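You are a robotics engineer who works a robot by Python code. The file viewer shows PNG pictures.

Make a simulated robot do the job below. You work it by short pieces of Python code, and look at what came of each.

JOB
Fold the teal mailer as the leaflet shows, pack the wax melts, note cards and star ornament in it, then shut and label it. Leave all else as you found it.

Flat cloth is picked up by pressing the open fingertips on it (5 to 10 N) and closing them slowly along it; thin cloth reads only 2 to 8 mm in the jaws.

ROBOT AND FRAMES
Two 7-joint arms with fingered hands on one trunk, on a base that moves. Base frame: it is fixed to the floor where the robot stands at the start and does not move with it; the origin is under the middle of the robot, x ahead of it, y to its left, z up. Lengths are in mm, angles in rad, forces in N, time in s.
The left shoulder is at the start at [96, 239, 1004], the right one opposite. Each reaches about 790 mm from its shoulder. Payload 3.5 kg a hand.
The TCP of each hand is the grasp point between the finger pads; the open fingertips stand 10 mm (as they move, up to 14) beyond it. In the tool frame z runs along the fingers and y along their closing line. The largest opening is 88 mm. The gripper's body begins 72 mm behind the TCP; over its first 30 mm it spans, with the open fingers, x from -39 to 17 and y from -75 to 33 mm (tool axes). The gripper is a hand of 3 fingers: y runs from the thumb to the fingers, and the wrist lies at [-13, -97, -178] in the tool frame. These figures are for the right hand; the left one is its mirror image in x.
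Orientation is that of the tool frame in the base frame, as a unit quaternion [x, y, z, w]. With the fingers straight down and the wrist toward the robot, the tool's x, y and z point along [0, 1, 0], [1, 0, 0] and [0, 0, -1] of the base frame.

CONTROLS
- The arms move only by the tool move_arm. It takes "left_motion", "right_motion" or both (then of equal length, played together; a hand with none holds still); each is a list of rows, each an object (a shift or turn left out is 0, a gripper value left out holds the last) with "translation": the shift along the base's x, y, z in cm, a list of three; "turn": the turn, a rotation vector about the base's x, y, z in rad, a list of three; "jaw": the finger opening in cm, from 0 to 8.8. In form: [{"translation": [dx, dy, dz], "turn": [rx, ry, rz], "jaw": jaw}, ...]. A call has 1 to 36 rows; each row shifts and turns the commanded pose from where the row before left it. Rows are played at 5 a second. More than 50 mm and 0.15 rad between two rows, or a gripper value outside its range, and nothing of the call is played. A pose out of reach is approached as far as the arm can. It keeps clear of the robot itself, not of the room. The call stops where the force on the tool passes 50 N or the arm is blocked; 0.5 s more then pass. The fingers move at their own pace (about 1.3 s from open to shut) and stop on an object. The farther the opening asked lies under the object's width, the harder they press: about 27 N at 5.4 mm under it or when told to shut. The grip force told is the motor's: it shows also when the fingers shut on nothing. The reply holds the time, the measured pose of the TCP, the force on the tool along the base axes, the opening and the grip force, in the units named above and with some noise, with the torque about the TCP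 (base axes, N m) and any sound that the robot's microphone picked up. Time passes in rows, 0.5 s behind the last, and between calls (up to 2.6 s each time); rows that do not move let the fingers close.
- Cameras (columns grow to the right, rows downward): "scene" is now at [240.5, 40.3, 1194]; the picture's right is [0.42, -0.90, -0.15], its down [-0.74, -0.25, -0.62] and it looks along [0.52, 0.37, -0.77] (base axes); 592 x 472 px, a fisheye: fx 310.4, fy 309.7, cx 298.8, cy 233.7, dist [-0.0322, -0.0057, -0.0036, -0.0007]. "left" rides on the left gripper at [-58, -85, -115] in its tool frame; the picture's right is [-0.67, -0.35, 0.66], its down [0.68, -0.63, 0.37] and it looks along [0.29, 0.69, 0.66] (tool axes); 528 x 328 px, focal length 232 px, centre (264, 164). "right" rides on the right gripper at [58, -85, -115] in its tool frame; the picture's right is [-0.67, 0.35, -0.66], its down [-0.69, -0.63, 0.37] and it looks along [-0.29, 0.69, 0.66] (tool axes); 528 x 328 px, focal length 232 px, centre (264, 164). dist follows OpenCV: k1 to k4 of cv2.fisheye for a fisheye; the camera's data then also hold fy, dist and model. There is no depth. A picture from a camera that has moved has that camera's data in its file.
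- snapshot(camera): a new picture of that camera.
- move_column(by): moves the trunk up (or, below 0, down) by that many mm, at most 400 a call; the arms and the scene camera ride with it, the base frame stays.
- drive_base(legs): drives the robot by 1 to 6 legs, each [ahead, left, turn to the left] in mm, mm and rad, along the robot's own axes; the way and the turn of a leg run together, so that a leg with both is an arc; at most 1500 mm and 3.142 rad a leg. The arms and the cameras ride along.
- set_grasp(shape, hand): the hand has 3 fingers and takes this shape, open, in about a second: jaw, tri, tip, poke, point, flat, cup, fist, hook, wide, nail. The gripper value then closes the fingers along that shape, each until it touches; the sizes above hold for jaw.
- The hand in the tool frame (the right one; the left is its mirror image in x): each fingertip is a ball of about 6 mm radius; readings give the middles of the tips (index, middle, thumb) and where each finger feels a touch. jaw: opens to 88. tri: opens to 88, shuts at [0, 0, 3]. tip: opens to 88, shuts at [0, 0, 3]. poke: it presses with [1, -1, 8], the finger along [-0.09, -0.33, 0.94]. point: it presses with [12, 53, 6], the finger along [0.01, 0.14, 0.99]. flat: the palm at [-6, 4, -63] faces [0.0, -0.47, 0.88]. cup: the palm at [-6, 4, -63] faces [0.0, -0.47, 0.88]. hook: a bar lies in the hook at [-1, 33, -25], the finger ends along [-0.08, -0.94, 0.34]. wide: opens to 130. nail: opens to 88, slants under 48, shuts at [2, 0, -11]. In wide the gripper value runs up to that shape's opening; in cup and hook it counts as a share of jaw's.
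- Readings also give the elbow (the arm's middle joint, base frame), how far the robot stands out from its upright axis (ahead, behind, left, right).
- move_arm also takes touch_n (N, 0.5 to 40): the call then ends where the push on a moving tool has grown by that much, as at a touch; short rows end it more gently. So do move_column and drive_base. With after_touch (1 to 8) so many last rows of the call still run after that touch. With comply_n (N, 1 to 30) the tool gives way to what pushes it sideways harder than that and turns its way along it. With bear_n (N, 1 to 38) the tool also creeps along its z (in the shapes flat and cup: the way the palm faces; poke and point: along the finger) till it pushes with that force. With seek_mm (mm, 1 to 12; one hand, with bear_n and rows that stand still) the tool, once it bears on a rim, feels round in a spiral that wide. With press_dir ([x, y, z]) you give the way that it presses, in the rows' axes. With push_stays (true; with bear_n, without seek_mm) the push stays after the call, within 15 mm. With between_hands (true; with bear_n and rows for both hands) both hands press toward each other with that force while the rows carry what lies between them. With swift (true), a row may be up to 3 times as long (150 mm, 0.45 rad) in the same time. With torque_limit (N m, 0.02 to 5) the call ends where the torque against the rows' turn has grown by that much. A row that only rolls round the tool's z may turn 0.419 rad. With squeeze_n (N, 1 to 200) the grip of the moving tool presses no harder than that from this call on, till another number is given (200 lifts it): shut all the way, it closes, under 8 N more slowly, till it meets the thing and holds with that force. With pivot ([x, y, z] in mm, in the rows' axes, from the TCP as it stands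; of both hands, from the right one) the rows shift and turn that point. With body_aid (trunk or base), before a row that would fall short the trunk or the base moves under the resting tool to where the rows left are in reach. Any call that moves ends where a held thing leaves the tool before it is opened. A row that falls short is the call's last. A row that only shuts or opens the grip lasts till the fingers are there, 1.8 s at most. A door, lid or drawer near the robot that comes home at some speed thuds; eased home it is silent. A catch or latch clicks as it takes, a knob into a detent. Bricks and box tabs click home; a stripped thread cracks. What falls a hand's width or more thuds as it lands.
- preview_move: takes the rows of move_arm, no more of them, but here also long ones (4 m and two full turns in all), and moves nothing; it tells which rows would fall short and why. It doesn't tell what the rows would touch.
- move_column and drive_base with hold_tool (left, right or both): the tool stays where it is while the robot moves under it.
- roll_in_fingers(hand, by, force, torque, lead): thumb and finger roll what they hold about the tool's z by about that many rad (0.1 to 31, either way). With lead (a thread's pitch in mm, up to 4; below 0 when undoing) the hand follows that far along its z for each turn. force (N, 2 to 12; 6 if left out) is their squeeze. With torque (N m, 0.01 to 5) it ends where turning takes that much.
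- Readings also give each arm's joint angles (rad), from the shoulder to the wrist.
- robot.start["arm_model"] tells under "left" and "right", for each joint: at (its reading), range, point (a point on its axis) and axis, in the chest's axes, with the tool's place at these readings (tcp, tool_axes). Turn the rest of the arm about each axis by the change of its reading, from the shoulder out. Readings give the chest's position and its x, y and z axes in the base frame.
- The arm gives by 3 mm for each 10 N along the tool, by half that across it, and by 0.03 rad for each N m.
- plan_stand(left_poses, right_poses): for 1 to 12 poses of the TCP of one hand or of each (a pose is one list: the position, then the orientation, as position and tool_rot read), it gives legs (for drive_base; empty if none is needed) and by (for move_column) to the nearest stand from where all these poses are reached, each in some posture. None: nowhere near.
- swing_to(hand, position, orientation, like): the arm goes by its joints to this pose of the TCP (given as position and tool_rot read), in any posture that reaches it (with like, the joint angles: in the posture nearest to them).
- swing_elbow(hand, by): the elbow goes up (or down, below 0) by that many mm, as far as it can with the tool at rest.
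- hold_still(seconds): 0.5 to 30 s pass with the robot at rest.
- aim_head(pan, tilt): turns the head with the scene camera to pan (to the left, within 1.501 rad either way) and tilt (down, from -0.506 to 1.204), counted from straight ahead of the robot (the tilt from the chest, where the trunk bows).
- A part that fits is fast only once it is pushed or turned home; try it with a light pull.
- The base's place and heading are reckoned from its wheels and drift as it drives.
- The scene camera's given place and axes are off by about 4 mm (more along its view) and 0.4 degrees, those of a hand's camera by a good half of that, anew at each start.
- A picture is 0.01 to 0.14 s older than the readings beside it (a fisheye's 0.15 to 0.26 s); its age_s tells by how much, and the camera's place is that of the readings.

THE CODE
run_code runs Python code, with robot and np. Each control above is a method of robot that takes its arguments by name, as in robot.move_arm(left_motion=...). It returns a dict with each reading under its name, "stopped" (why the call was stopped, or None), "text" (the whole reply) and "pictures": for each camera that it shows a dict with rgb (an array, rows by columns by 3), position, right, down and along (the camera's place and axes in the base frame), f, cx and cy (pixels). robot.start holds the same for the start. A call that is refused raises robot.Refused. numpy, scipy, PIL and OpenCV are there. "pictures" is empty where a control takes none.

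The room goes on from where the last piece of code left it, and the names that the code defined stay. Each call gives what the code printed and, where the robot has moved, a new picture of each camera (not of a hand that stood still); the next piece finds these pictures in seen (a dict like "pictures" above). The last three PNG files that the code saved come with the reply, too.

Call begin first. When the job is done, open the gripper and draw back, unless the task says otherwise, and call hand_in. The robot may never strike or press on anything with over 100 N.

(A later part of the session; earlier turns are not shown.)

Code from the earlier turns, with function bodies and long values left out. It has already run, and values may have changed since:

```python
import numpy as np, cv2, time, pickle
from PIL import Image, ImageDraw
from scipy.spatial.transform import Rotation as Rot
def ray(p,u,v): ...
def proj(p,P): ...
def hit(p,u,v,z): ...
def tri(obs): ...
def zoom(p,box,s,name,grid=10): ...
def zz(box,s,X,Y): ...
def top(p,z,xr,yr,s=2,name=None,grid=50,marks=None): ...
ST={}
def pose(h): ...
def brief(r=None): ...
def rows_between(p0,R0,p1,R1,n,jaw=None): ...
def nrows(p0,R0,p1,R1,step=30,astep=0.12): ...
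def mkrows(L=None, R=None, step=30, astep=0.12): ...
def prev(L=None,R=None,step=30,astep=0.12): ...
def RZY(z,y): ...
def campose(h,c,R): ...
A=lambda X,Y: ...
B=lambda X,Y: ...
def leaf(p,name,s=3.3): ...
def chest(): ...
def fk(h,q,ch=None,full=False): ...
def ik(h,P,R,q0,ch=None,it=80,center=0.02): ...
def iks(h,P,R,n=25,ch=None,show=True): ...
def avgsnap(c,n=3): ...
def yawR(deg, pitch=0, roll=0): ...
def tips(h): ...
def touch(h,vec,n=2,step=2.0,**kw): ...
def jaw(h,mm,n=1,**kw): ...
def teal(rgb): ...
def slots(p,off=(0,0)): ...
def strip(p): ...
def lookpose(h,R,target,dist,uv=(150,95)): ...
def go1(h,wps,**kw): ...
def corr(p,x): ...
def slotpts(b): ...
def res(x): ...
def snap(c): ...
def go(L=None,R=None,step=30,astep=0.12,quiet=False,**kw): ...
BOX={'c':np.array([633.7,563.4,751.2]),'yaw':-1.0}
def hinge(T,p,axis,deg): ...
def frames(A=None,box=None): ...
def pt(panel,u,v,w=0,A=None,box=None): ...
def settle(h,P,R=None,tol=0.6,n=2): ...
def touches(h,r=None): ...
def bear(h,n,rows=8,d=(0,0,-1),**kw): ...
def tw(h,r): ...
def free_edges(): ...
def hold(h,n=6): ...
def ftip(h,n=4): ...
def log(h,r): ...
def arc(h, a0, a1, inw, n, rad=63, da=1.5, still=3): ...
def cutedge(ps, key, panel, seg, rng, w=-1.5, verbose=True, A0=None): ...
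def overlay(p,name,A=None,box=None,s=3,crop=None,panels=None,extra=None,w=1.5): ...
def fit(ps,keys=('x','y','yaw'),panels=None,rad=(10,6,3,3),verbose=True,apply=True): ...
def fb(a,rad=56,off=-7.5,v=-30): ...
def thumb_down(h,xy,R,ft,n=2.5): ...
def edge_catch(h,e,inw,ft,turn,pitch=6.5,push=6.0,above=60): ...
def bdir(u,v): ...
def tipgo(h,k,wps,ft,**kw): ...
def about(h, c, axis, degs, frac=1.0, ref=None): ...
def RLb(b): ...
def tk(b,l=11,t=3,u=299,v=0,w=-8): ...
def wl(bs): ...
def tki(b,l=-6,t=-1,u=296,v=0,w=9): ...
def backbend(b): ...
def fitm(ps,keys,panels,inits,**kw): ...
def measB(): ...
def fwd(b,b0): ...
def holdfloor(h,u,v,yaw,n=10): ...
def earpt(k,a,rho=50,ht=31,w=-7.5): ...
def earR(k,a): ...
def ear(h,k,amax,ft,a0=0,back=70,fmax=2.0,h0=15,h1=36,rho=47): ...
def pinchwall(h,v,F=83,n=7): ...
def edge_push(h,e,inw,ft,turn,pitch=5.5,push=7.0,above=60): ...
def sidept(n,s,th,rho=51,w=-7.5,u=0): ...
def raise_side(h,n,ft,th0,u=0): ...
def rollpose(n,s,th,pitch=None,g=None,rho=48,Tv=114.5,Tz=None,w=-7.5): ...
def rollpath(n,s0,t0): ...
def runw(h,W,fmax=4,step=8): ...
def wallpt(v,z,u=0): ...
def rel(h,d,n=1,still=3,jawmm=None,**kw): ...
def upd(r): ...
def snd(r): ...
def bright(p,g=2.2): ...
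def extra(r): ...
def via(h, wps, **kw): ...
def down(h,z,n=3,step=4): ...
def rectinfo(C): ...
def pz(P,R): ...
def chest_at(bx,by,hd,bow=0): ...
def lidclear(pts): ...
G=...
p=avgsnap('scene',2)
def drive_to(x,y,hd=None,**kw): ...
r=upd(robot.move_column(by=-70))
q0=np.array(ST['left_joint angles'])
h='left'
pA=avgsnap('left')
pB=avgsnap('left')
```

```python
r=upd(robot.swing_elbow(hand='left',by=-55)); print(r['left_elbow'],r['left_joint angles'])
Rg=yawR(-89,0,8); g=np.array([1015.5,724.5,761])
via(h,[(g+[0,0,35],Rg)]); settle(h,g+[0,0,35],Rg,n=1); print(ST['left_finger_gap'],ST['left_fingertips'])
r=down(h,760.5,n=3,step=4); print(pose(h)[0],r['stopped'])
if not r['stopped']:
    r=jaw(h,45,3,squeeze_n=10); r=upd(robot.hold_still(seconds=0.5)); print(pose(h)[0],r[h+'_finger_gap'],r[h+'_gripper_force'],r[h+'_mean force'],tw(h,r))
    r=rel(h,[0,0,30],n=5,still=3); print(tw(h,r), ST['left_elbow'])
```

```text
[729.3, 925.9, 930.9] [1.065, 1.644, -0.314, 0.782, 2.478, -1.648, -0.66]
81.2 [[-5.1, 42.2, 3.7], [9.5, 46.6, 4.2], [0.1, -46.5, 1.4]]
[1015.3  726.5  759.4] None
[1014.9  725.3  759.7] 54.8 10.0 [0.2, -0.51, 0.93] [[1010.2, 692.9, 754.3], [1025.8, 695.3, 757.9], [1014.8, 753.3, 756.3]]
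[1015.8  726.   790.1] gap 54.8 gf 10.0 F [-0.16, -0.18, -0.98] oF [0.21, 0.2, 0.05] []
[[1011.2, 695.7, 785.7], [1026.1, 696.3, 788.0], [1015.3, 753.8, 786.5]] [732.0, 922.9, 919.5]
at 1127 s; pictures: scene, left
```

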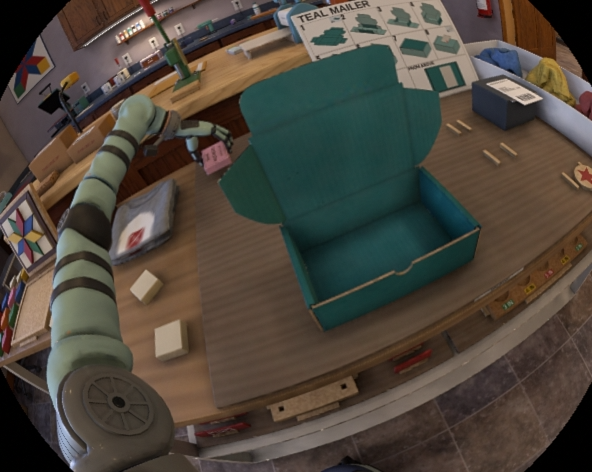

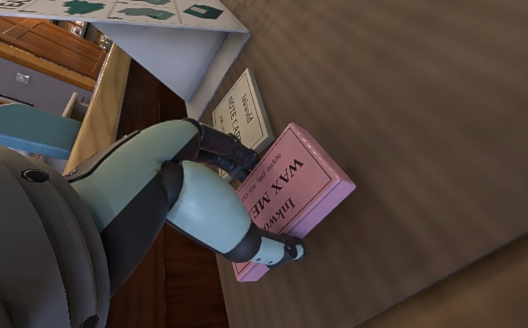

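```python
r=via(h,[(np.array([1000,770,880.]),Rg),(np.array([760,790,880.]),Rg)],step=25)
r=upd(robot.move_column(by=70)); print(pose(h)[0],r['left_elbow'],r['chest position'])
drive_to(76,842)
r=via(h,[(np.array([590,720,900.]),yawR(-80,0,8))],step=25); print(pose(h)[0],ST['left_elbow'],ST['left_joint angles'])
drive_to(76,842,0); drive_to(76,560,0); upd(robot.aim_head(pan=0,tilt=0.6)); brief()
p=avgsnap('scene'); overlay(p,'a.png',crop=(190,80,480,310),s=4)
```

```text
[758.4 788.3 949.1] [560.3, 1112.6, 1129.5] [192.6, 785.9, 1004.9]
base [73.0, 845.8, -0.958] None
[588.9 721.1 901.2] [495.7, 1088.9, 1149.3] [1.424, 2.419, -1.086, 2.515, 1.984, -0.747, 0.33]
base [77.2, 839.6, 0.015] None
base [75.6, 564.7, 0.012] None
t=1143.3 stop=None
 L p=[472.3 917.1 901.7] z=[ 0.06  0.12 -0.99] y=[ 0.91 -0.41  0.  ] F=[-0.7 -0.2 -0.9] gap=54.4 gf=10.0
 R p=[522.2 349.2 930. ] z=[-0. -0. -1.] y=[ 0.64  0.77 -0.  ] F=[ 0.7 -0.2  0.4] gap=39.8 gf=0.1
  | left_touch: [[-5.4, 29.9, 3.4], [8.9, 29.3, 4.6], [-1.2, -27.8, 2.8]]
  | stops so far: 2, the hardest at 55 N
at 1143 s; pictures: scene, right, left, a.png
```

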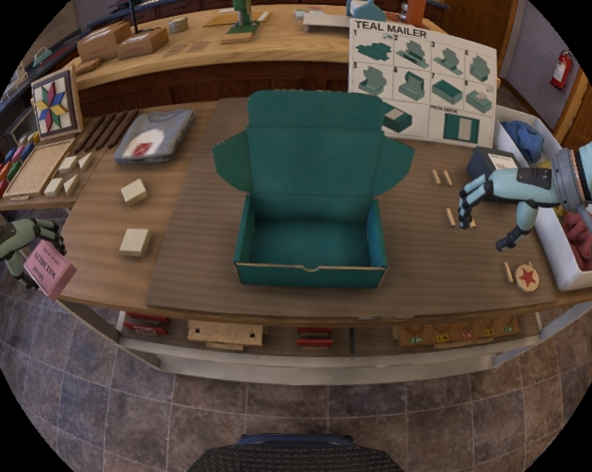

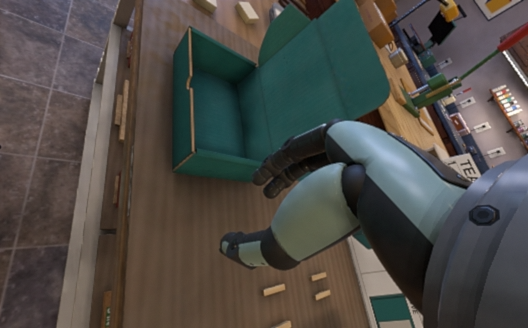

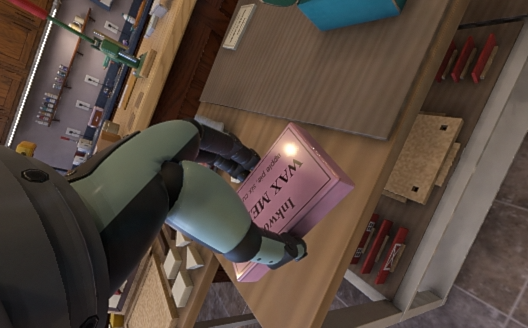

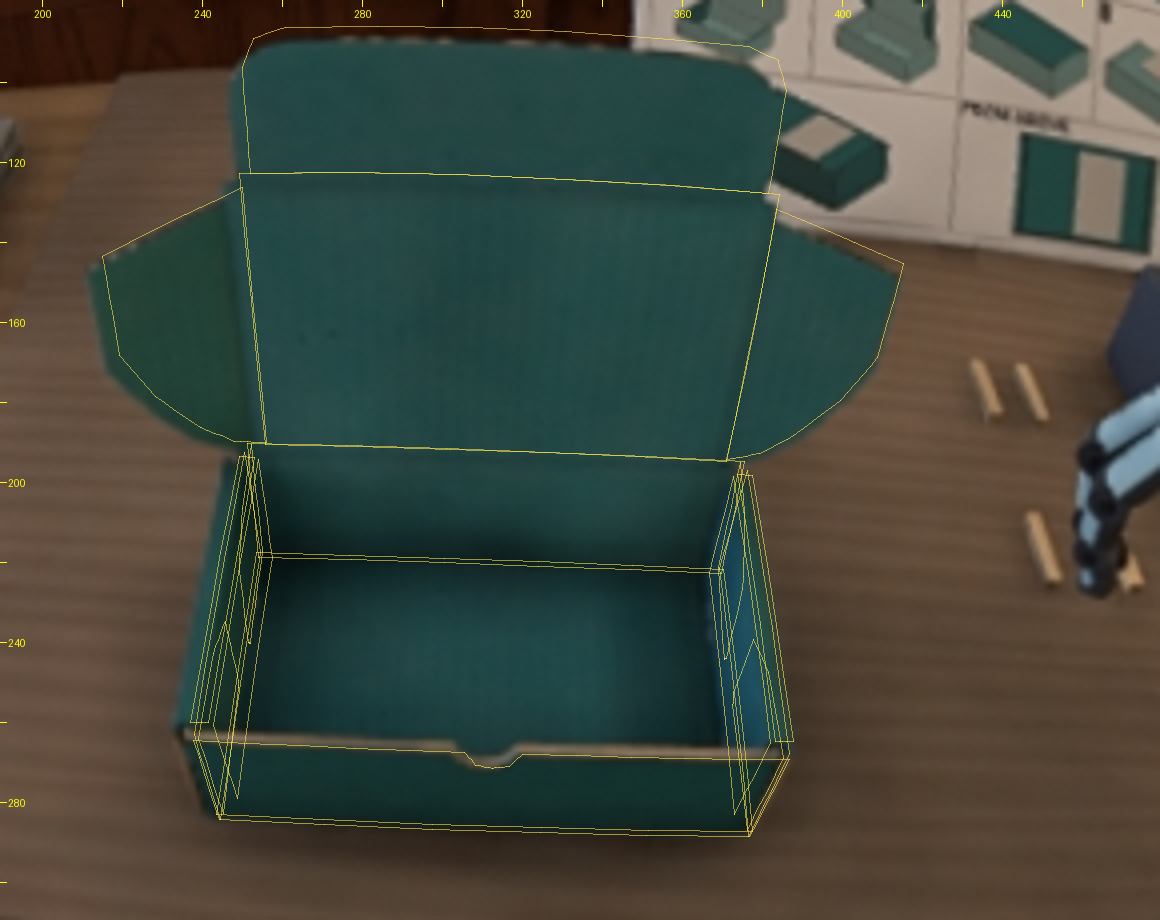

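```python
ps=[p,avgsnap('right')]
fit(ps,('x','y','yaw'),panels=['F','sL','sR']); fit(ps,('B','lid'),panels=['tuck','dR','dL'])
Rp=yawR(BOX['yaw'],0,8); g=wallpt(0,850,u=7)
prev(L=[(np.array([560,700,890.]),yawR(-15,0,8)),(g,Rp),(wallpt(0,763,u=7),Rp)])
r=via(h,[(np.array([560,700,890.]),yawR(-15,0,8)),(g-[20,0,-10],Rp),(g,Rp)],step=25); settle(h,g,Rp,n=1); print(pose(h)[0],ST['left_elbow'],ST['left_joint angles'])
pl_=avgsnap('left'); overlay(pl_,'a.png',s=2); overlay(avgsnap('right'),'b.png',s=2)
```

```text
fit {'x': 614.1, 'y': 546.7, 'yaw': -1.4} n [118, 138] med 0.76
fit {'B': 84.1, 'lid': 3.5} n [85, 54] med 0.74
left hand would fall short: row 9, 10, 11, 12, 13, 14, 15, 16, 17 (row 9: joint 2 at its end (1 is at the shoulder); short by 17.0 mm and 0.017 rad; another posture of the arm reaches the last pose; with body_aid the robot looks for a place from which the rows are in reach)
left fingertips at the last pose, as now bent (base frame): [[655.0, 543.0, 757.0], [655.0, 557.0, 759.0], [590.0, 548.0, 759.0]]
  >> ['left hand out of reach, approached as far as the arm can: row 1 (row 1: joint 2 at its end (1 is at the shoulder); short by 12.0 mm and 0.017 rad)']
t=1147.3 stop=None
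 L p=[563.3 691.3 887.4] z=[ 0.03  0.13 -0.99] y=[ 0.97 -0.24 -0.  ] F=[-0.2 -0.2 -0.2] gap=52.8 gf=10.1
 R p=[522.8 347.4 929.9] z=[ 0.  0. -1.] y=[0.64 0.77 0.  ] F=[-0.5 -0.7  0.2] gap=39.8 gf=0.0
  | left_touch: [[-4.9, 30.3, 3.7], [9.1, 29.4, 3.5], [1.3, -27.7, 1.6]]
  | left hand out of reach, approached as far as the arm can: row 1 (row 1: joint 2 at its end (1 is at the shoulder); short by 12.0 mm and 0.017 rad)
  | left joints allow a turn about the tool's z of: [1.396, 0.0]
  | stops so far: 2, the hardest at 55 N
  >> ['left hand out of reach, approached as far as the arm can: row 1 (row 1: joint 2 at its end (1 is at the shoulder); short by 26.0 mm and 0.035 rad)']
t=1148.4 stop=None
 L p=[565.1 691.3 886. ] z=[ 0.03  0.14 -0.99] y=[ 0.97 -0.24 -0.  ] F=[-0.2 -0.2 -0.3] gap=52.8 gf=10.2
 R p=[522.8 347.5 929.9] z=[ 0.  0. -1.] y=[0.64 0.77 0.  ] F=[-0.5 -0.6  0.6] gap=39.8 gf=0.1
  | left_touch: [[-5.6, 30.6, 3.5], [8.0, 30.2, 3.0], [-0.9, -28.2, 2.0]]
  | left hand out of reach, approached as far as the arm can: row 1 (row 1: joint 2 at its end (1 is at the shoulder); short by 26.0 mm and 0.035 rad)
  | left joints allow a turn about the tool's z of: [1.396, 0.0]
  | stops so far: 2, the hardest at 55 N
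[565.1 691.3 886. ] [390.7, 975.1, 1126.4] [-0.934, 2.557, 1.536, 2.199, 1.649, -1.48, 1.728]
at 1148 s; pictures: scene, left, a.png, b.png
```

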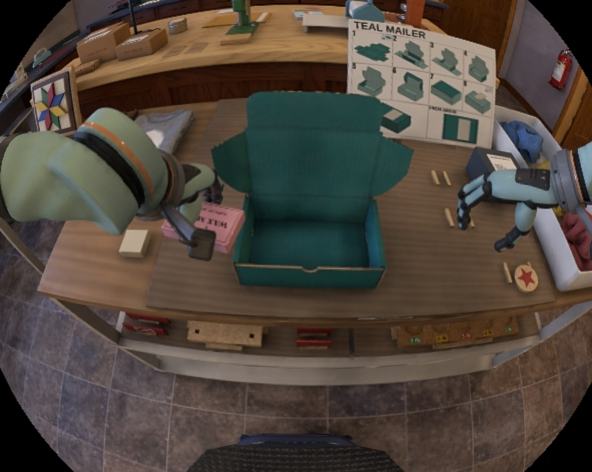

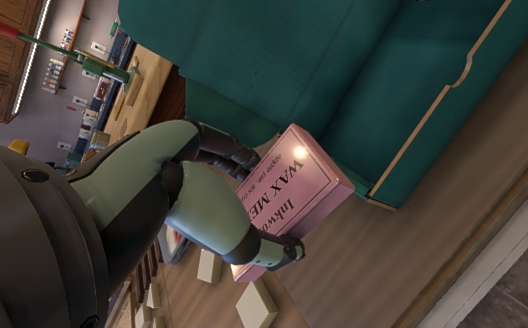

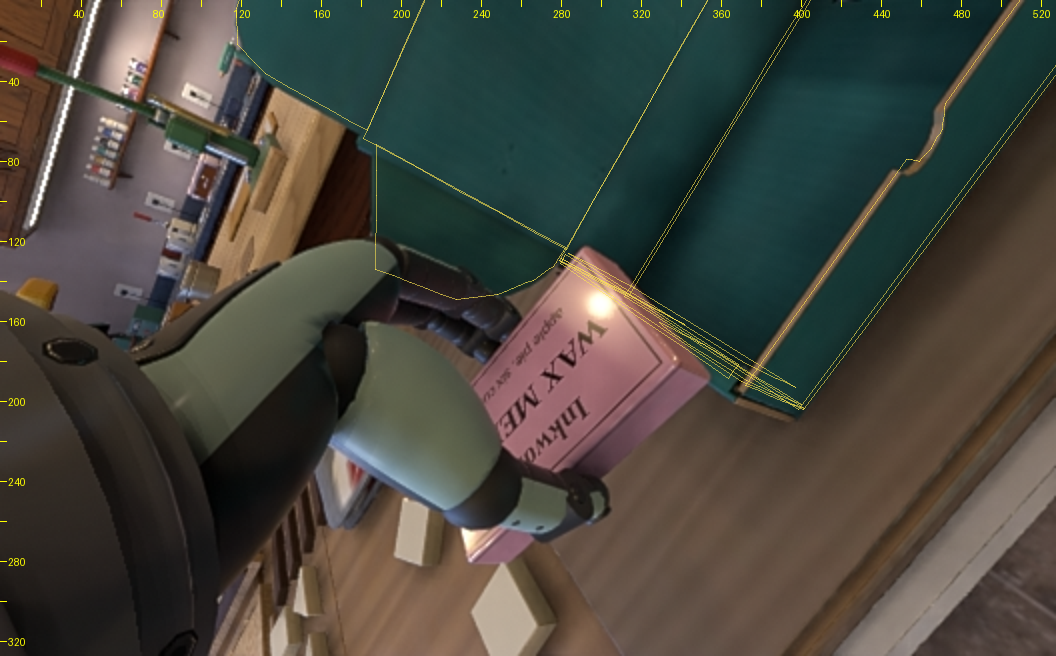

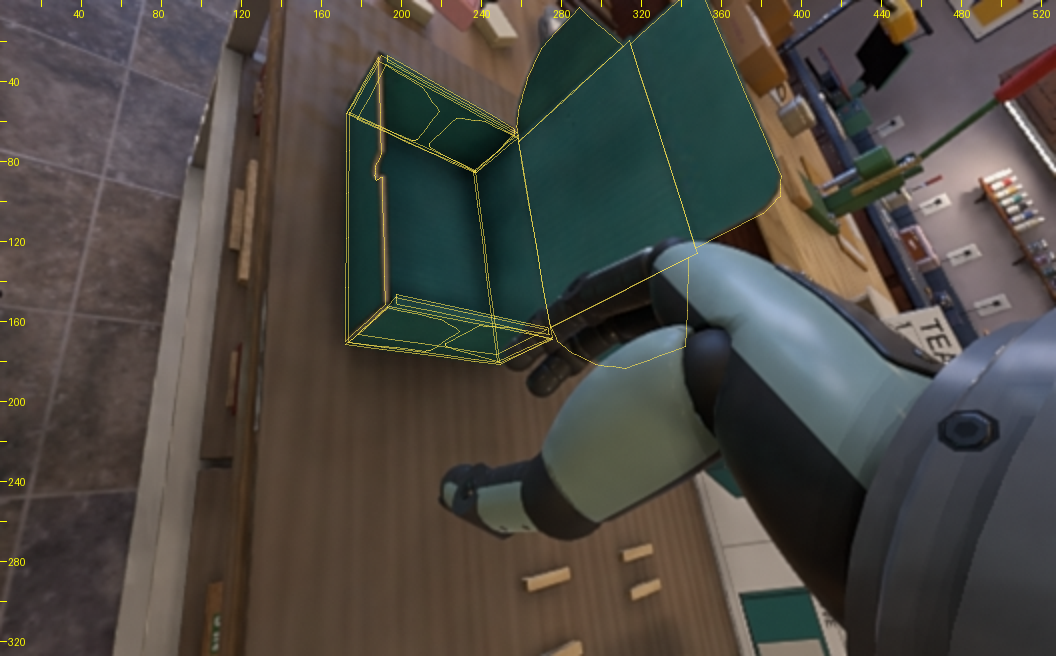

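```python
r=upd(robot.swing_elbow(hand='left',by=-160)); print(r['left_elbow'],r['left_joint angles'],pose(h)[0])
iks('left',g,Rp)
prev(L=[(g-[20,0,-10],Rp),(g,Rp),(wallpt(0,763,u=7),Rp)]);
```

```text
>> ['left hand out of reach, approached as far as the arm can: row 1']
[390.1, 977.3, 1115.9] [-0.958, 2.553, 1.578, 2.201, 1.662, -1.511, 1.73] [564.9 690.7 887.7]
left [ 2.06  0.6  -1.46  1.8   1.71 -1.89  2.2 ] margin 0.71 elbow [ 505.  820. 1070.]
left [ 2.36  0.58 -1.81  1.8  -2.27  1.49 -1.87] margin 0.59 elbow [ 480.  795. 1146.]
left [ 1.15 -0.39 -0.18  1.76  1.44  2.62  2.24] margin 0.01 elbow [372. 639. 806.]
left [ 1.65  0.44 -0.97  1.79  2.85  2.51 -2.84] margin 0.01 elbow [505. 811. 944.]
left hand would fall short: row 1, 2, 3, 4, 5, 6, 7, 8, 9, 10 (row 1: joint 2 at its end (1 is at the shoulder); short by 25.0 mm and 0.035 rad; another posture of the arm reaches the last pose; with body_aid the robot looks for a place from which the rows are in reach)
left fingertips at the last pose, as now bent (base frame): [[653.0, 540.0, 758.0], [653.0, 554.0, 760.0], [588.0, 546.0, 761.0]]
at 1149 s; pictures: scene
```

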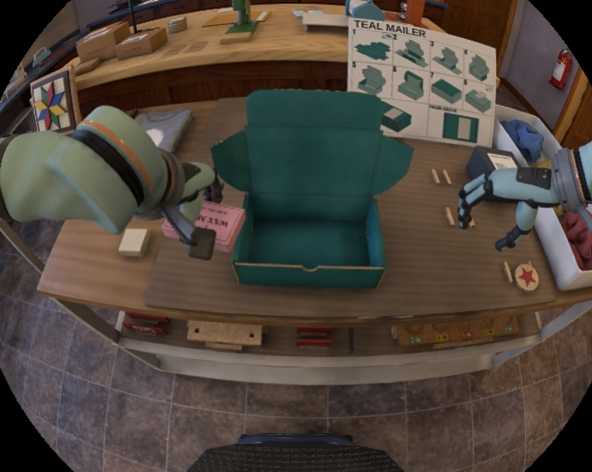

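```python
R1=yawR(-20,0,8); P1=np.array([540,930,950.])
r=via(h,[(P1,R1)],step=25); print(pose(h)[0],ST['left_elbow'],ST['left_joint angles'])
P2=np.array([560,900,940.]); S=iks('left',P2,R1)
r=upd(robot.swing_elbow(hand='left',by=-160)); print(r['left_elbow'],r['left_joint angles'],pose(h)[0])
```

```text
[538.9 928.8 948.6] [197.0, 1095.7, 1081.7] [-0.742, 1.77, 1.384, 2.15, 1.986, -1.311, 0.67]
left [ 0.06  1.86  0.59  2.16  1.95 -1.3   0.77] margin 0.36 elbow [ 235. 1091. 1082.]
left [ 0.95  2.05 -0.4   2.22  1.97 -1.08  0.69] margin 0.30 elbow [ 222. 1075. 1128.]
left [ 1.54  1.99 -0.96  2.25  1.94 -1.18  0.73] margin 0.27 elbow [ 228. 1084. 1108.]
left [ 2.35 -0.17  1.77  2.26  1.13  2.16  0.45] margin 0.23 elbow [ 451.  636. 1096.]
left [ 2.27 -0.18  1.7   2.26 -0.4  -2.27 -1.1 ] margin 0.22 elbow [ 458.  638. 1076.]
left [ 0.62  1.54  0.22  2.19 -2.24  1.75  2.99] margin 0.01 elbow [ 273. 1097.  996.]
[286.8, 1086.8, 928.4] [0.62, 1.304, 0.469, 2.21, 2.162, -2.194, 1.049] [539.  928.1 949.3]
at 1154 s; pictures: scene, left
```

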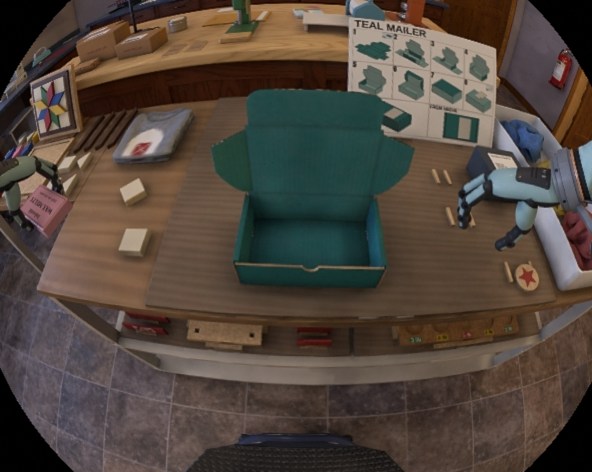

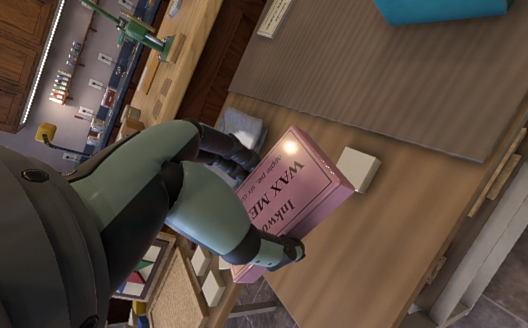

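```python
W=[(np.array([570,700,880.]),yawR(-15,0,8)),(g-[20,0,-10],Rp),(g,Rp)]
r=prev(L=W+[(wallpt(0,763,u=7),Rp)])
if 'every row' in r['text']:
    r=via(h,W,step=25); settle(h,g,Rp,n=1); print(pose(h)[0],ST['left_elbow'],ST['left_joint angles'])
    pl_=avgsnap('left'); overlay(pl_,'a.png',s=2); overlay(avgsnap('right'),'b.png',s=2)
```

```text
every row is in reach
left fingertips at the last pose, as now bent (base frame): [[654.0, 542.0, 759.0], [654.0, 556.0, 762.0], [588.0, 549.0, 761.0]]
[619.8 547.4 851.5] [507.9, 820.3, 970.9] [1.724, 0.497, -1.061, 1.817, 1.716, -2.403, 2.302]
at 1161 s; pictures: scene, left, a.png, b.png
```

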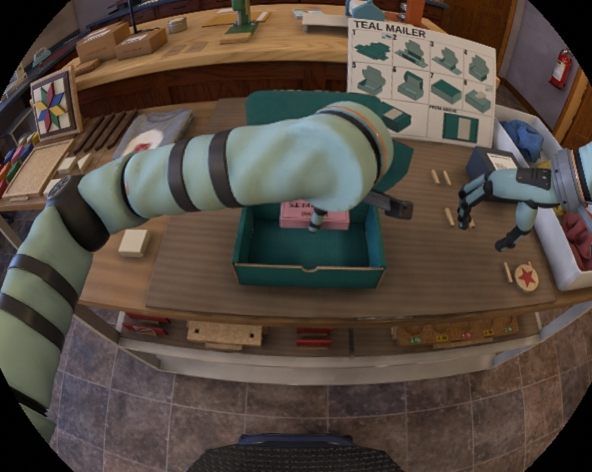

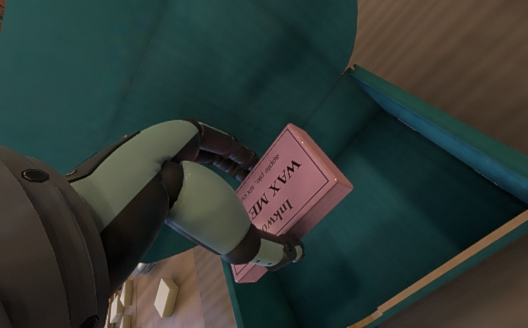

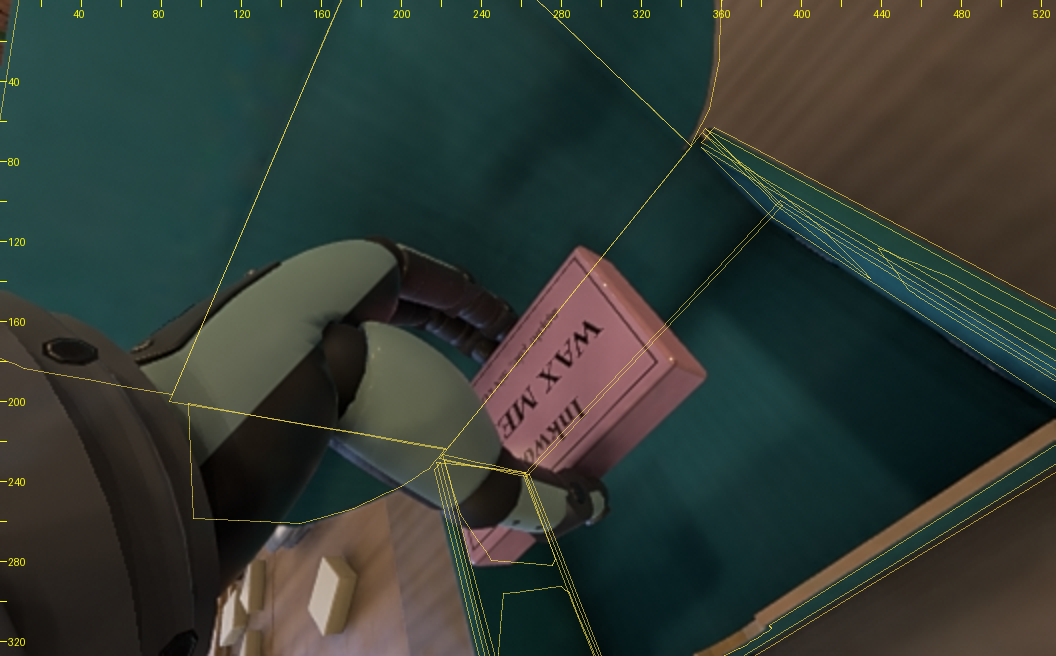

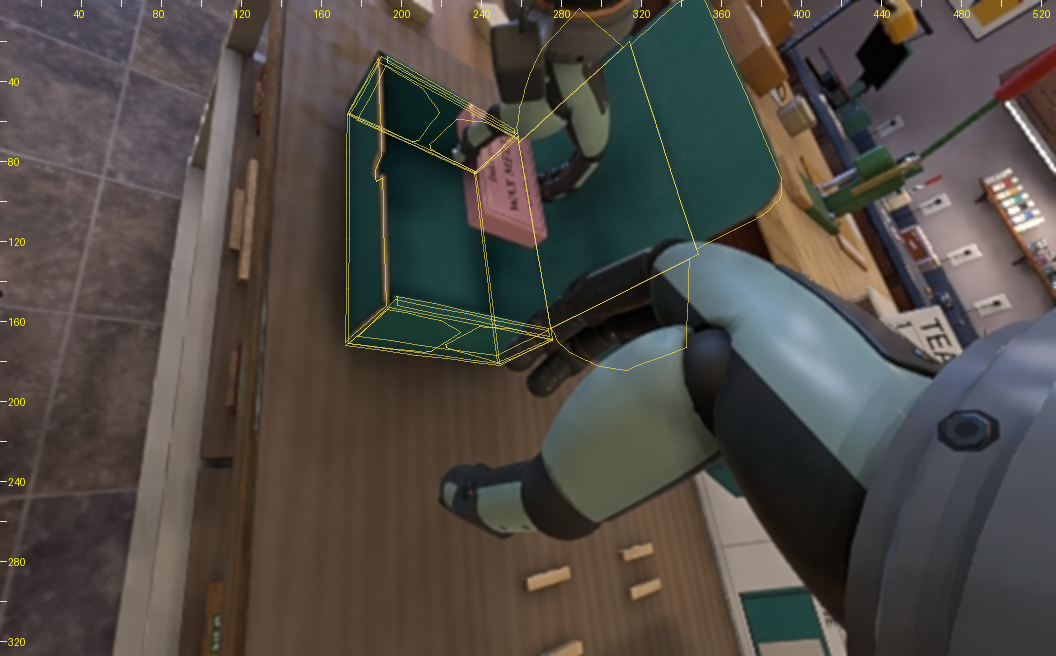

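```python
upd(robot.swing_elbow(hand='left',by=50))
via(h,[(wallpt(0,782,u=7),Rp)],step=12)
r=down(h,758,n=2,step=2); print(pose(h)[0],r['stopped']); r=upd(robot.hold_still(seconds=0.5)); print(r[h+'_mean force'])
if pose(h)[0][2]<767:
    r=jaw(h,68,3); r=upd(robot.hold_still(seconds=0.5)); print(r[h+'_finger_gap'],tw(h,r))
    r=rel(h,[-3,0,100],n=8,still=2)
```

```text
[621.7 545.4 762.9] stopped in row 12 (left hand): the force on the tool changed by as much as was asked; the commanded pose now lies on the row's line, as far along as the tool got
[0.09, -0.01, 0.04]
67.4 None
[617.4 546.9 863. ] gap 67.4 gf 0.1 F [-0.29, -0.03, -0.09] oF [0.04, -0.38, -0.59] []
at 1172 s; pictures: scene, left
```

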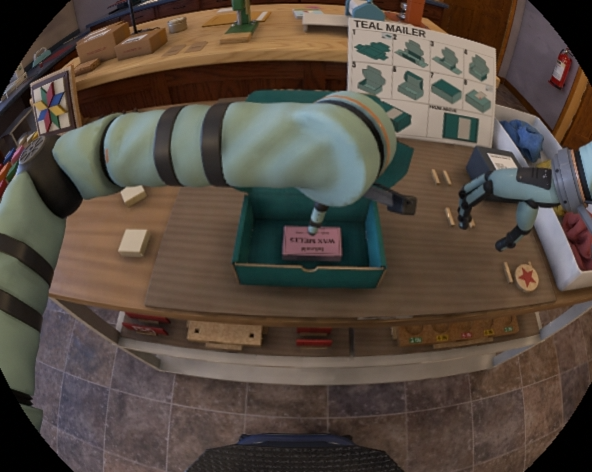

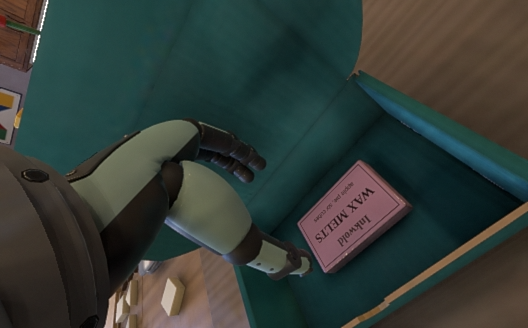

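```python
Rc=yawR(-12,8)
W=[(np.array([590,640,875.]),yawR(-8)),(np.array([600,800,875.]),yawR(-12)),(np.array([850,810,860.]),Rc)]
r=prev(L=W)
assert 'every row' in r['text']
r=via(h,W,step=30); print(pose(h)[0],ST['left_elbow'],ST['left_joint angles'])
upd(robot.swing_elbow(hand='left',by=960-ST['left_elbow'][2])); print(ST['left_elbow'])
drive_to(100,760,hold_tool='left'); print(pose(h)[0],ST['left_elbow'],ST['left_joint angles'])
drive_to(100,760,-25,hold_tool='left'); print(pose(h)[0],ST['left_elbow'],ST['left_joint angles'])
upd(robot.aim_head(pan=0.35,tilt=0.45))
```

```text
every row is in reach
left fingertips at the last pose, as now bent (base frame): [[889.0, 797.0, 862.0], [892.0, 810.0, 862.0], [811.0, 818.0, 852.0]]
[849.1 807.7 860.6] [468.8, 944.7, 960.0] [1.499, 0.871, -0.696, 1.131, 1.377, -1.272, 0.62]
[468.8, 944.7, 960.0]
base [101.3, 757.6, 0.014] None
[851.7 807.  860.8] [525.7, 1036.0, 959.0] [1.639, 0.543, -0.822, 1.168, 1.162, -1.433, 1.066]
base [98.4, 759.9, -0.437] None
[851.5 807.5 860.8] [573.4, 1081.6, 973.8] [1.145, 1.342, -0.576, 1.749, 1.33, -1.478, 1.321]
at 1188 s; pictures: scene, right, left
```

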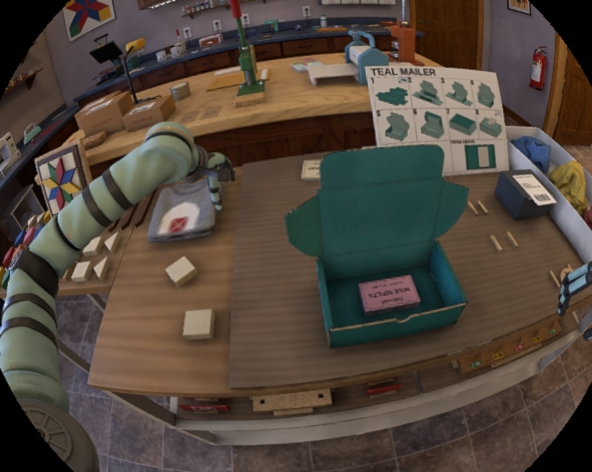

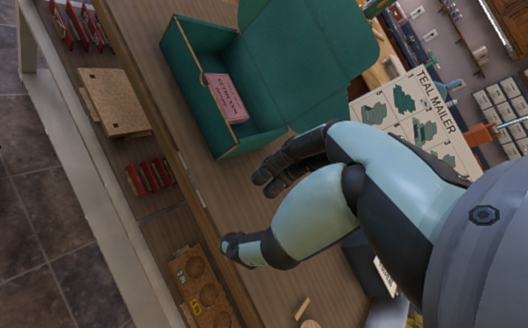

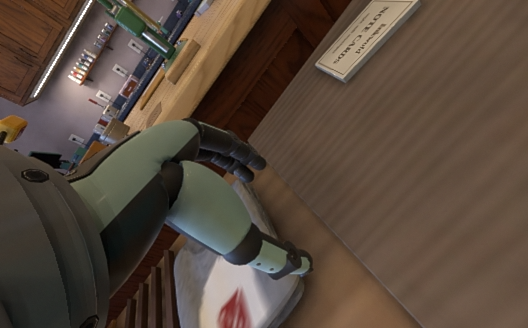

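```python
via(h,[(np.array([960,740,850.]),Rc)])
drive_to(100,760,-55,hold_tool='left'); drive_to(151,835,hold_tool='left')
r=upd(robot.move_column(by=-70,hold_tool='left')); print(pose(h)[0],ST['left_elbow'],ST['left_joint angles'])
upd(robot.aim_head(pan=0.7,tilt=0.45))
r=upd(robot.set_grasp(shape='wide',hand=h))
for gp in (84,94,108):
    jaw(h,gp,3); print(gp,ST['left_finger_gap'],ftip(h,2).round(1).tolist())
W=[(np.array([1010,640,830.]),yawR(-12,0))]
r=prev(L=W+[(np.array([1037,572,755.]),yawR(-12,0))])
via(h,W); upd(robot.hold_still(seconds=0.5)); pA=avgsnap('left'); print(pose(h)[0],ST['left_elbow'],lidclear(fk('left',np.array(ST['left_joint angles']),None,True)[2]))
top(pA,760,(940,1130),(470,700),s=4,name='a.png',grid=20)
```

```text
base [101.4, 756.3, -0.967] None
base [154.1, 840.0, -0.969] None
[960.8 733.3 852.3] [627.8, 950.3, 1107.2] [0.703, 2.417, -0.707, 1.721, 1.833, -0.667, 1.201]
84 85.3 [[-4.6, 47.3, 3.5], [8.5, 48.3, 5.0], [0.6, -49.3, 2.2]]
94 90.9 [[-5.2, 50.3, 2.0], [8.7, 52.9, 1.7], [-0.3, -53.0, 0.0]]
108 107.6 [[-5.5, 60.6, -3.7], [8.0, 60.3, -1.6], [-0.1, -60.2, -3.8]]
every row is in reach
left fingertips at the last pose, as now bent (base frame): [[1095.0, 555.0, 760.0], [1098.0, 569.0, 758.0], [979.0, 585.0, 759.0]]
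[1012.   640.1  830.2] [695.6, 851.7, 1051.5] 162.6046074839373
at 1210 s; pictures: scene, right, left, a.png
```

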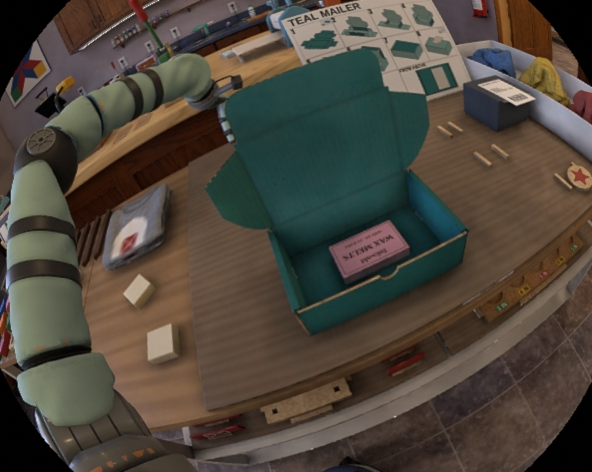

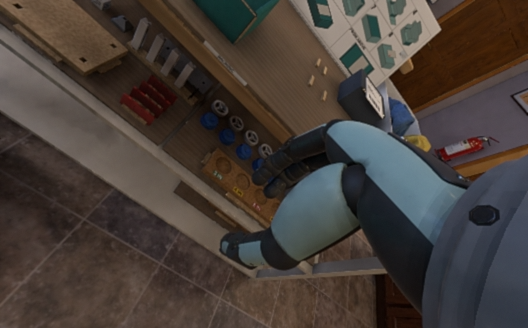

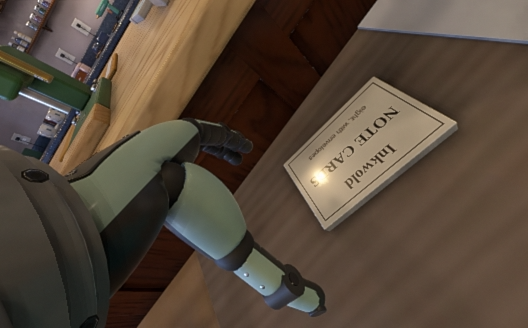

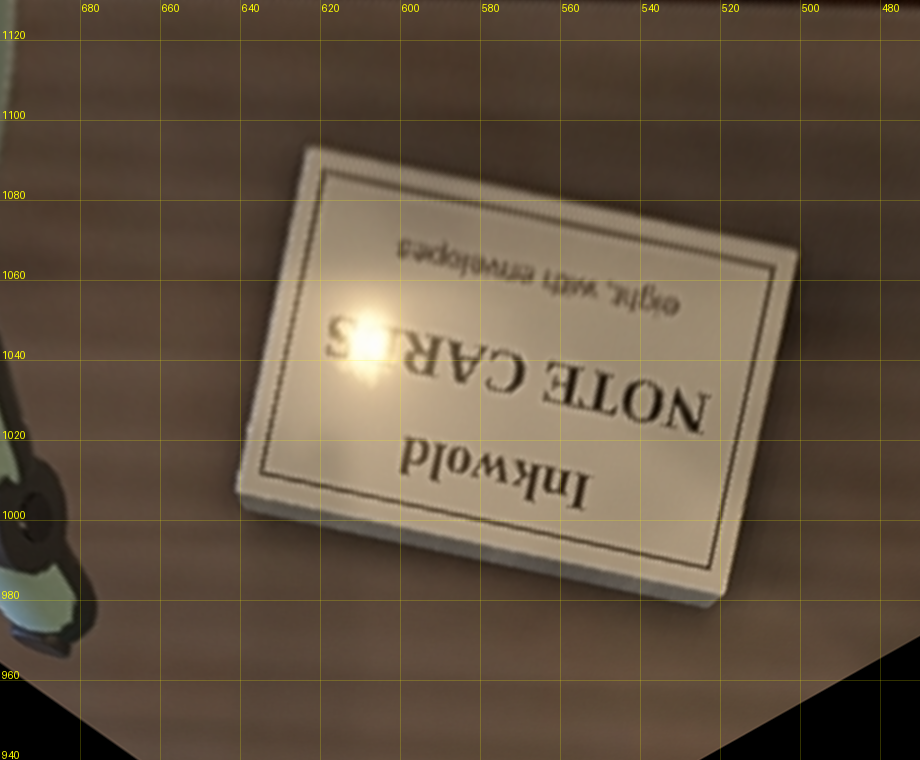

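```python
print(ST['left_joint angles'])
upd(robot.swing_elbow(hand='left',by=-50)); print(ST['left_joint angles'],ST['left_elbow'])
Rg=yawR(-11.6,-0.7); g=np.array([1037.2,570.9,785]); jaw(h,102,3)
via(h,[(g,Rg)],step=20); settle(h,g,Rg,n=2); print(pose(h)[0],ST['left_finger_gap'],tips(h).round(1).tolist(),ST['left_elbow'])
r=down(h,758.5,n=2,step=3); print(pose(h)[0],r['stopped'],tips(h).round(1).tolist())
pA=avgsnap('left'); zoom(pA,(130,60,430,328),3,'a.png')
if not r['stopped']:
    r=jaw(h,78,4,squeeze_n=8); r=upd(robot.hold_still(seconds=1)); print(pose(h)[0],r[h+'_finger_gap'],r[h+'_gripper_force'],r[h+'_mean force'],tw(h,r),tips(h).round(1).tolist())
    r=rel(h,[0,0,20],n=5,still=3); print(tw(h,r), ST['left_elbow'])
```

```text
[-0.309, 2.335, 0.326, 1.093, 2.203, -0.972, 1.002]
[-0.773, 2.168, 1.154, 1.077, 1.866, -1.248, 1.138] [712.1, 881.5, 1004.3]
[1037.3  570.9  784. ] 101.5 [[1092.2, 554.6, 785.5], [1095.1, 567.9, 783.0], [981.7, 582.1, 786.3]] [706.6, 767.6, 958.9]
[1038.5  572.5  760.2] None [[1093.4, 556.2, 761.7], [1096.3, 569.5, 759.2], [982.9, 583.7, 762.5]]
[1035.5  570.   761.2] 83.1 8.0 [1.31, -0.16, 2.58] [[1077.5, 556.1, 759.6], [1080.5, 570.2, 758.0], [990.5, 580.1, 758.9]] [[1081.9, 555.4, 757.9], [1083.6, 569.4, 756.9], [986.9, 579.3, 759.6]]
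  >> ['stopped in row 7 (left hand): the held thing left the tool; the commanded pose is now the measured one']
[1036.5  570.8  778.7] gap 78.4 gf 0.1 F [0.04, 0.11, 0.82] oF [-0.23, 0.23, 0.02] ['stopped in row 7 (left hand): the held thing left the tool; the commanded pose is now the measured one']
None [707.8, 770.4, 957.3]
at 1223 s; pictures: scene, left, a.png
```

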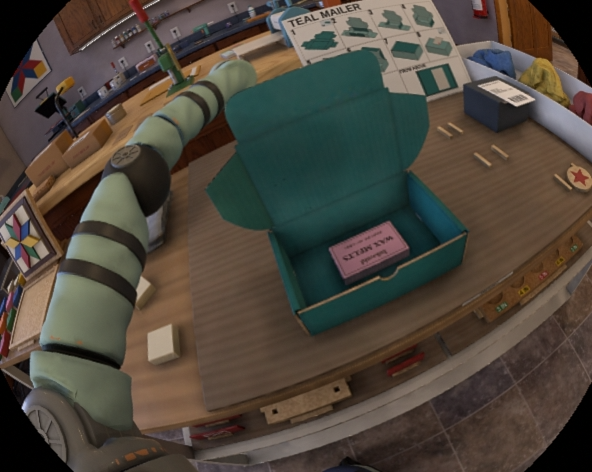

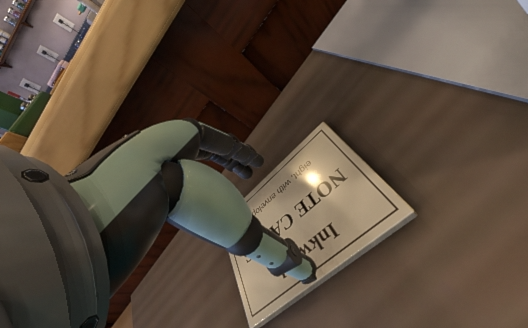

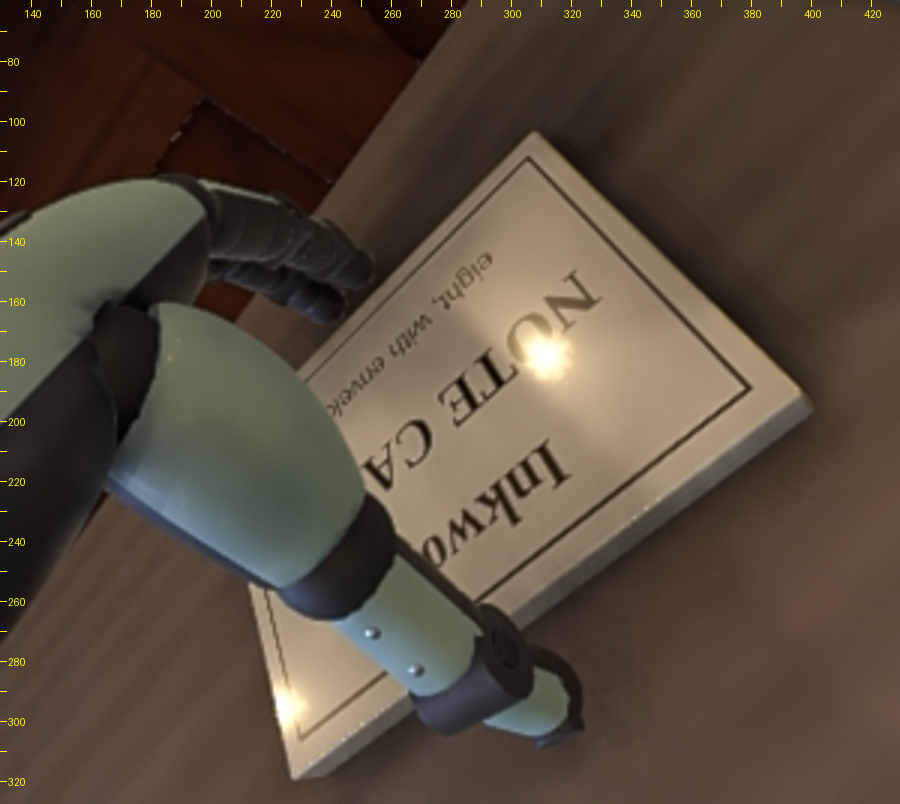

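```python
jaw(h,100,3); pA=avgsnap('left'); top(pA,760,(940,1130),(470,700),s=4,name='a.png',grid=20)
Rg=yawR(-11.6,-1.2); g=np.array([1037.2,570.9,770]); via(h,[(g,Rg)]); settle(h,g,Rg,n=2)
r=down(h,752,n=2,step=1.5); print(pose(h)[0],r['stopped'],tips(h).round(1).tolist())
r=bear(h,3,8); print(pose(h)[0],r[h+'_mean force'],tw(h,r),tips(h).round(1).tolist())
```

```text
>> ['left hand out of reach, approached as far as the arm can: row 1 (row 1: joint 1, 2 at its end (1 is at the shoulder); short by 4.0 mm and 0.0 rad)']
t=1231.4 stop=None
 L p=[1035.7  572.5  770.1] z=[-0.02  0.   -1.  ] y=[ 0.98 -0.2  -0.02] F=[0.9 0.8 0.8] gap=94.8 gf=0.0
 R p=[221.4 345.5 861.2] z=[ 0.    0.01 -1.  ] y=[ 1.  -0.1 -0. ] F=[ 0.3 -1.  -0.9] gap=39.8 gf=0.1
  | left hand out of reach, approached as far as the arm can: row 1 (row 1: joint 1, 2 at its end (1 is at the shoulder); short by 4.0 mm and 0.0 rad)
  | left joints allow a turn about the tool's z of: [0.349, 0.0]
  | stops so far: 2, the hardest at 55 N
[1035.3  571.8  756.1] stopped in row 11 (left hand): the force on the tool changed by as much as was asked; the commanded pose now lies on the row's line, as far along as the tool got [[1085.8, 556.0, 754.0], [1091.9, 570.0, 754.6], [980.3, 583.7, 758.3]]
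[1035.4  571.7  754.9] [-0.2, -0.38, 2.53] [None, [1093.9, 567.5, 748.5], None] [[1088.3, 556.0, 754.4], [1092.5, 569.2, 755.7], [980.9, 583.3, 758.3]]
at 1238 s; pictures: scene, left, a.png
```

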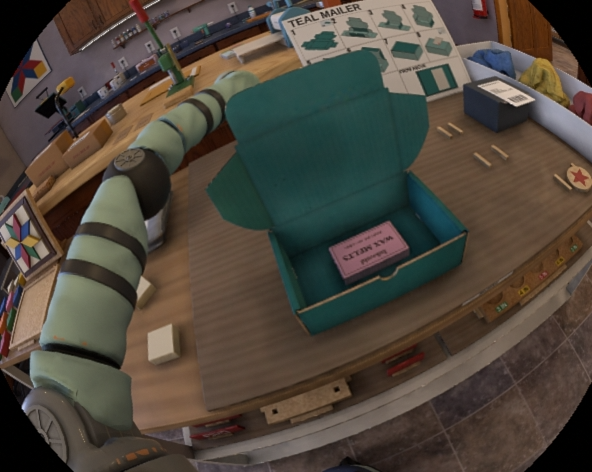

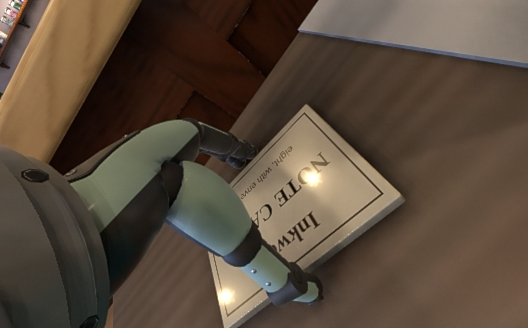

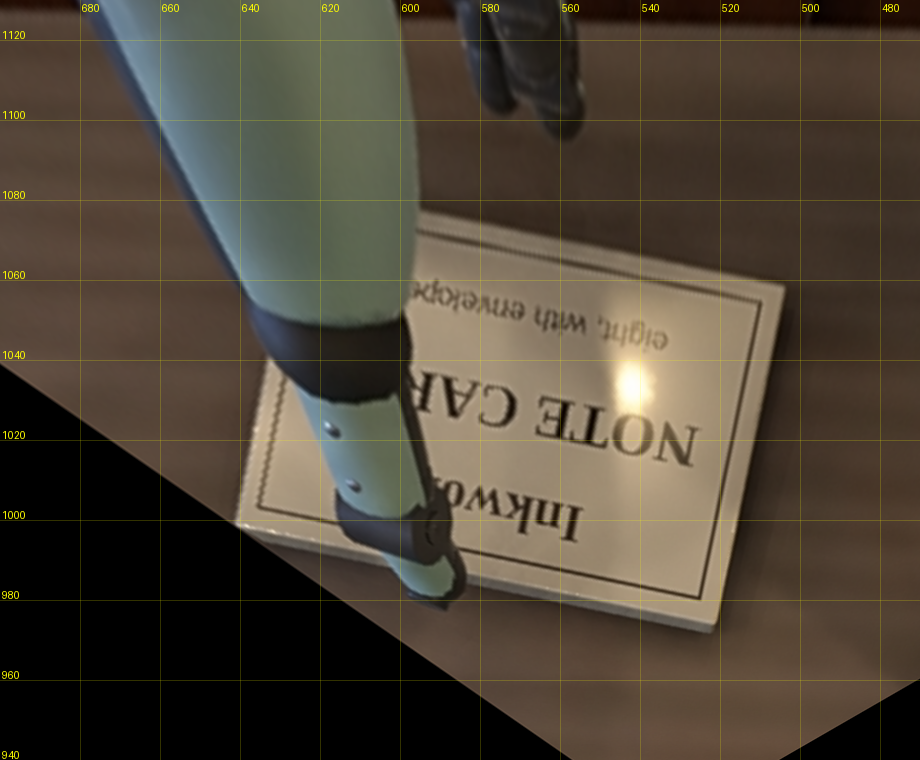

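```python
print(ST['left_joint angles'],ST['left_elbow'])
Rg=yawR(-11.6,0.9); g=np.array([1031,572.5,756.5]); go1(h,[(g,Rg)],quiet=True)
r=bear(h,3,6); print(pose(h)[0],r[h+'_mean force'],tw(h,r),tips(h).round(1).tolist())
r=bear(h,3,[{'jaw':7.8}]+[{}]*12,squeeze_n=8); print(pose(h)[0],r[h+'_finger_gap'],r[h+'_gripper_force'],r[h+'_mean force'],tw(h,r),tips(h).round(1).tolist())
```

```text
[-1.169, 2.538, 1.365, 0.56, 1.955, -1.093, 0.946] [709.0, 777.4, 954.7]
[1030.5  571.7  753.6] [0.0, 0.11, 1.52] [None, [1089.9, 567.8, 749.0], [975.7, 582.5, 747.6]] [[1082.3, 555.7, 755.2], [1088.1, 568.9, 754.9], [976.0, 583.2, 755.3]]
[1029.8  573.1  757. ] 83.2 7.6 [0.33, -0.2, 4.51] [[1073.0, 558.8, 758.5], [1079.3, 571.4, 751.6], [986.8, 581.7, 758.9]] [[1077.9, 558.3, 755.6], [1080.4, 571.6, 755.7], [981.7, 583.2, 754.2]]
at 1243 s; pictures: scene, left
```

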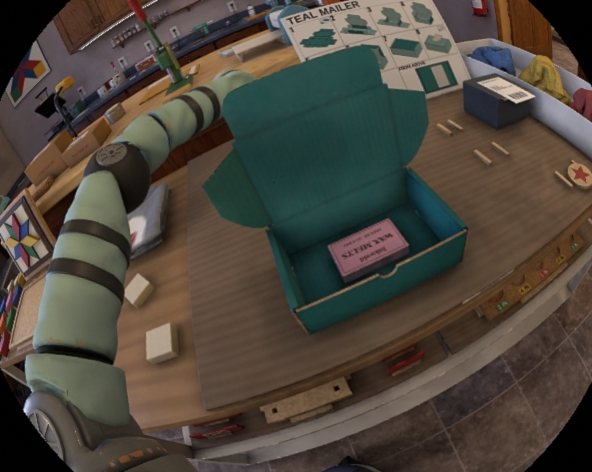

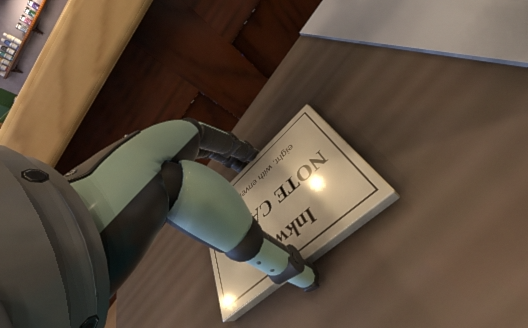

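```python
p0=avgsnap('left',2)
r=rel(h,[0,0,9],n=6,still=3); print(tw(h,r),r['left_fingertips'])
for i in range(3):
    r=upd(robot.hold_still(seconds=1.5)); print(pose(h)[0],r[h+'_finger_gap'],r[h+'_gripper_force'],r[h+'_mean force'],r.get('left_touch'))
p1=avgsnap('left',2); zoom(p0,(180,90,420,328),3.5,'a.png'); zoom(p1,(180,90,420,328),3.5,'b.png')
```

```text
[1029.2  573.2  764.6] gap 87.1 gf 8.0 F [0.37, -0.06, -0.71] oF [0.22, 0.0, 0.11] []
[[1071.1, 559.1, 764.1], [1074.2, 572.8, 762.1], [984.7, 581.1, 765.9]] [[-4.6, 50.0, 3.9], [9.2, 49.7, 3.4], [-0.7, -49.5, 0.4]]
[1029.2  573.3  764.4] 81.7 7.8 [-0.22, -0.12, -0.82] [[-4.8, 43.5, 1.3], [9.2, 42.8, 3.1], [0.1, -45.5, -2.5]]
[1029.2  573.3  764.4] 81.7 8.0 [0.13, 0.1, -0.74] [[-4.8, 44.6, 1.0], [9.2, 44.4, 2.8], [0.8, -45.2, -1.8]]
[1029.2  573.3  764.4] 81.7 7.7 [0.03, 0.25, -0.62] [[-5.2, 44.4, 0.8], [9.4, 43.6, 2.7], [0.1, -44.3, -1.8]]
at 1249 s; pictures: scene, left, a.png, b.png
```

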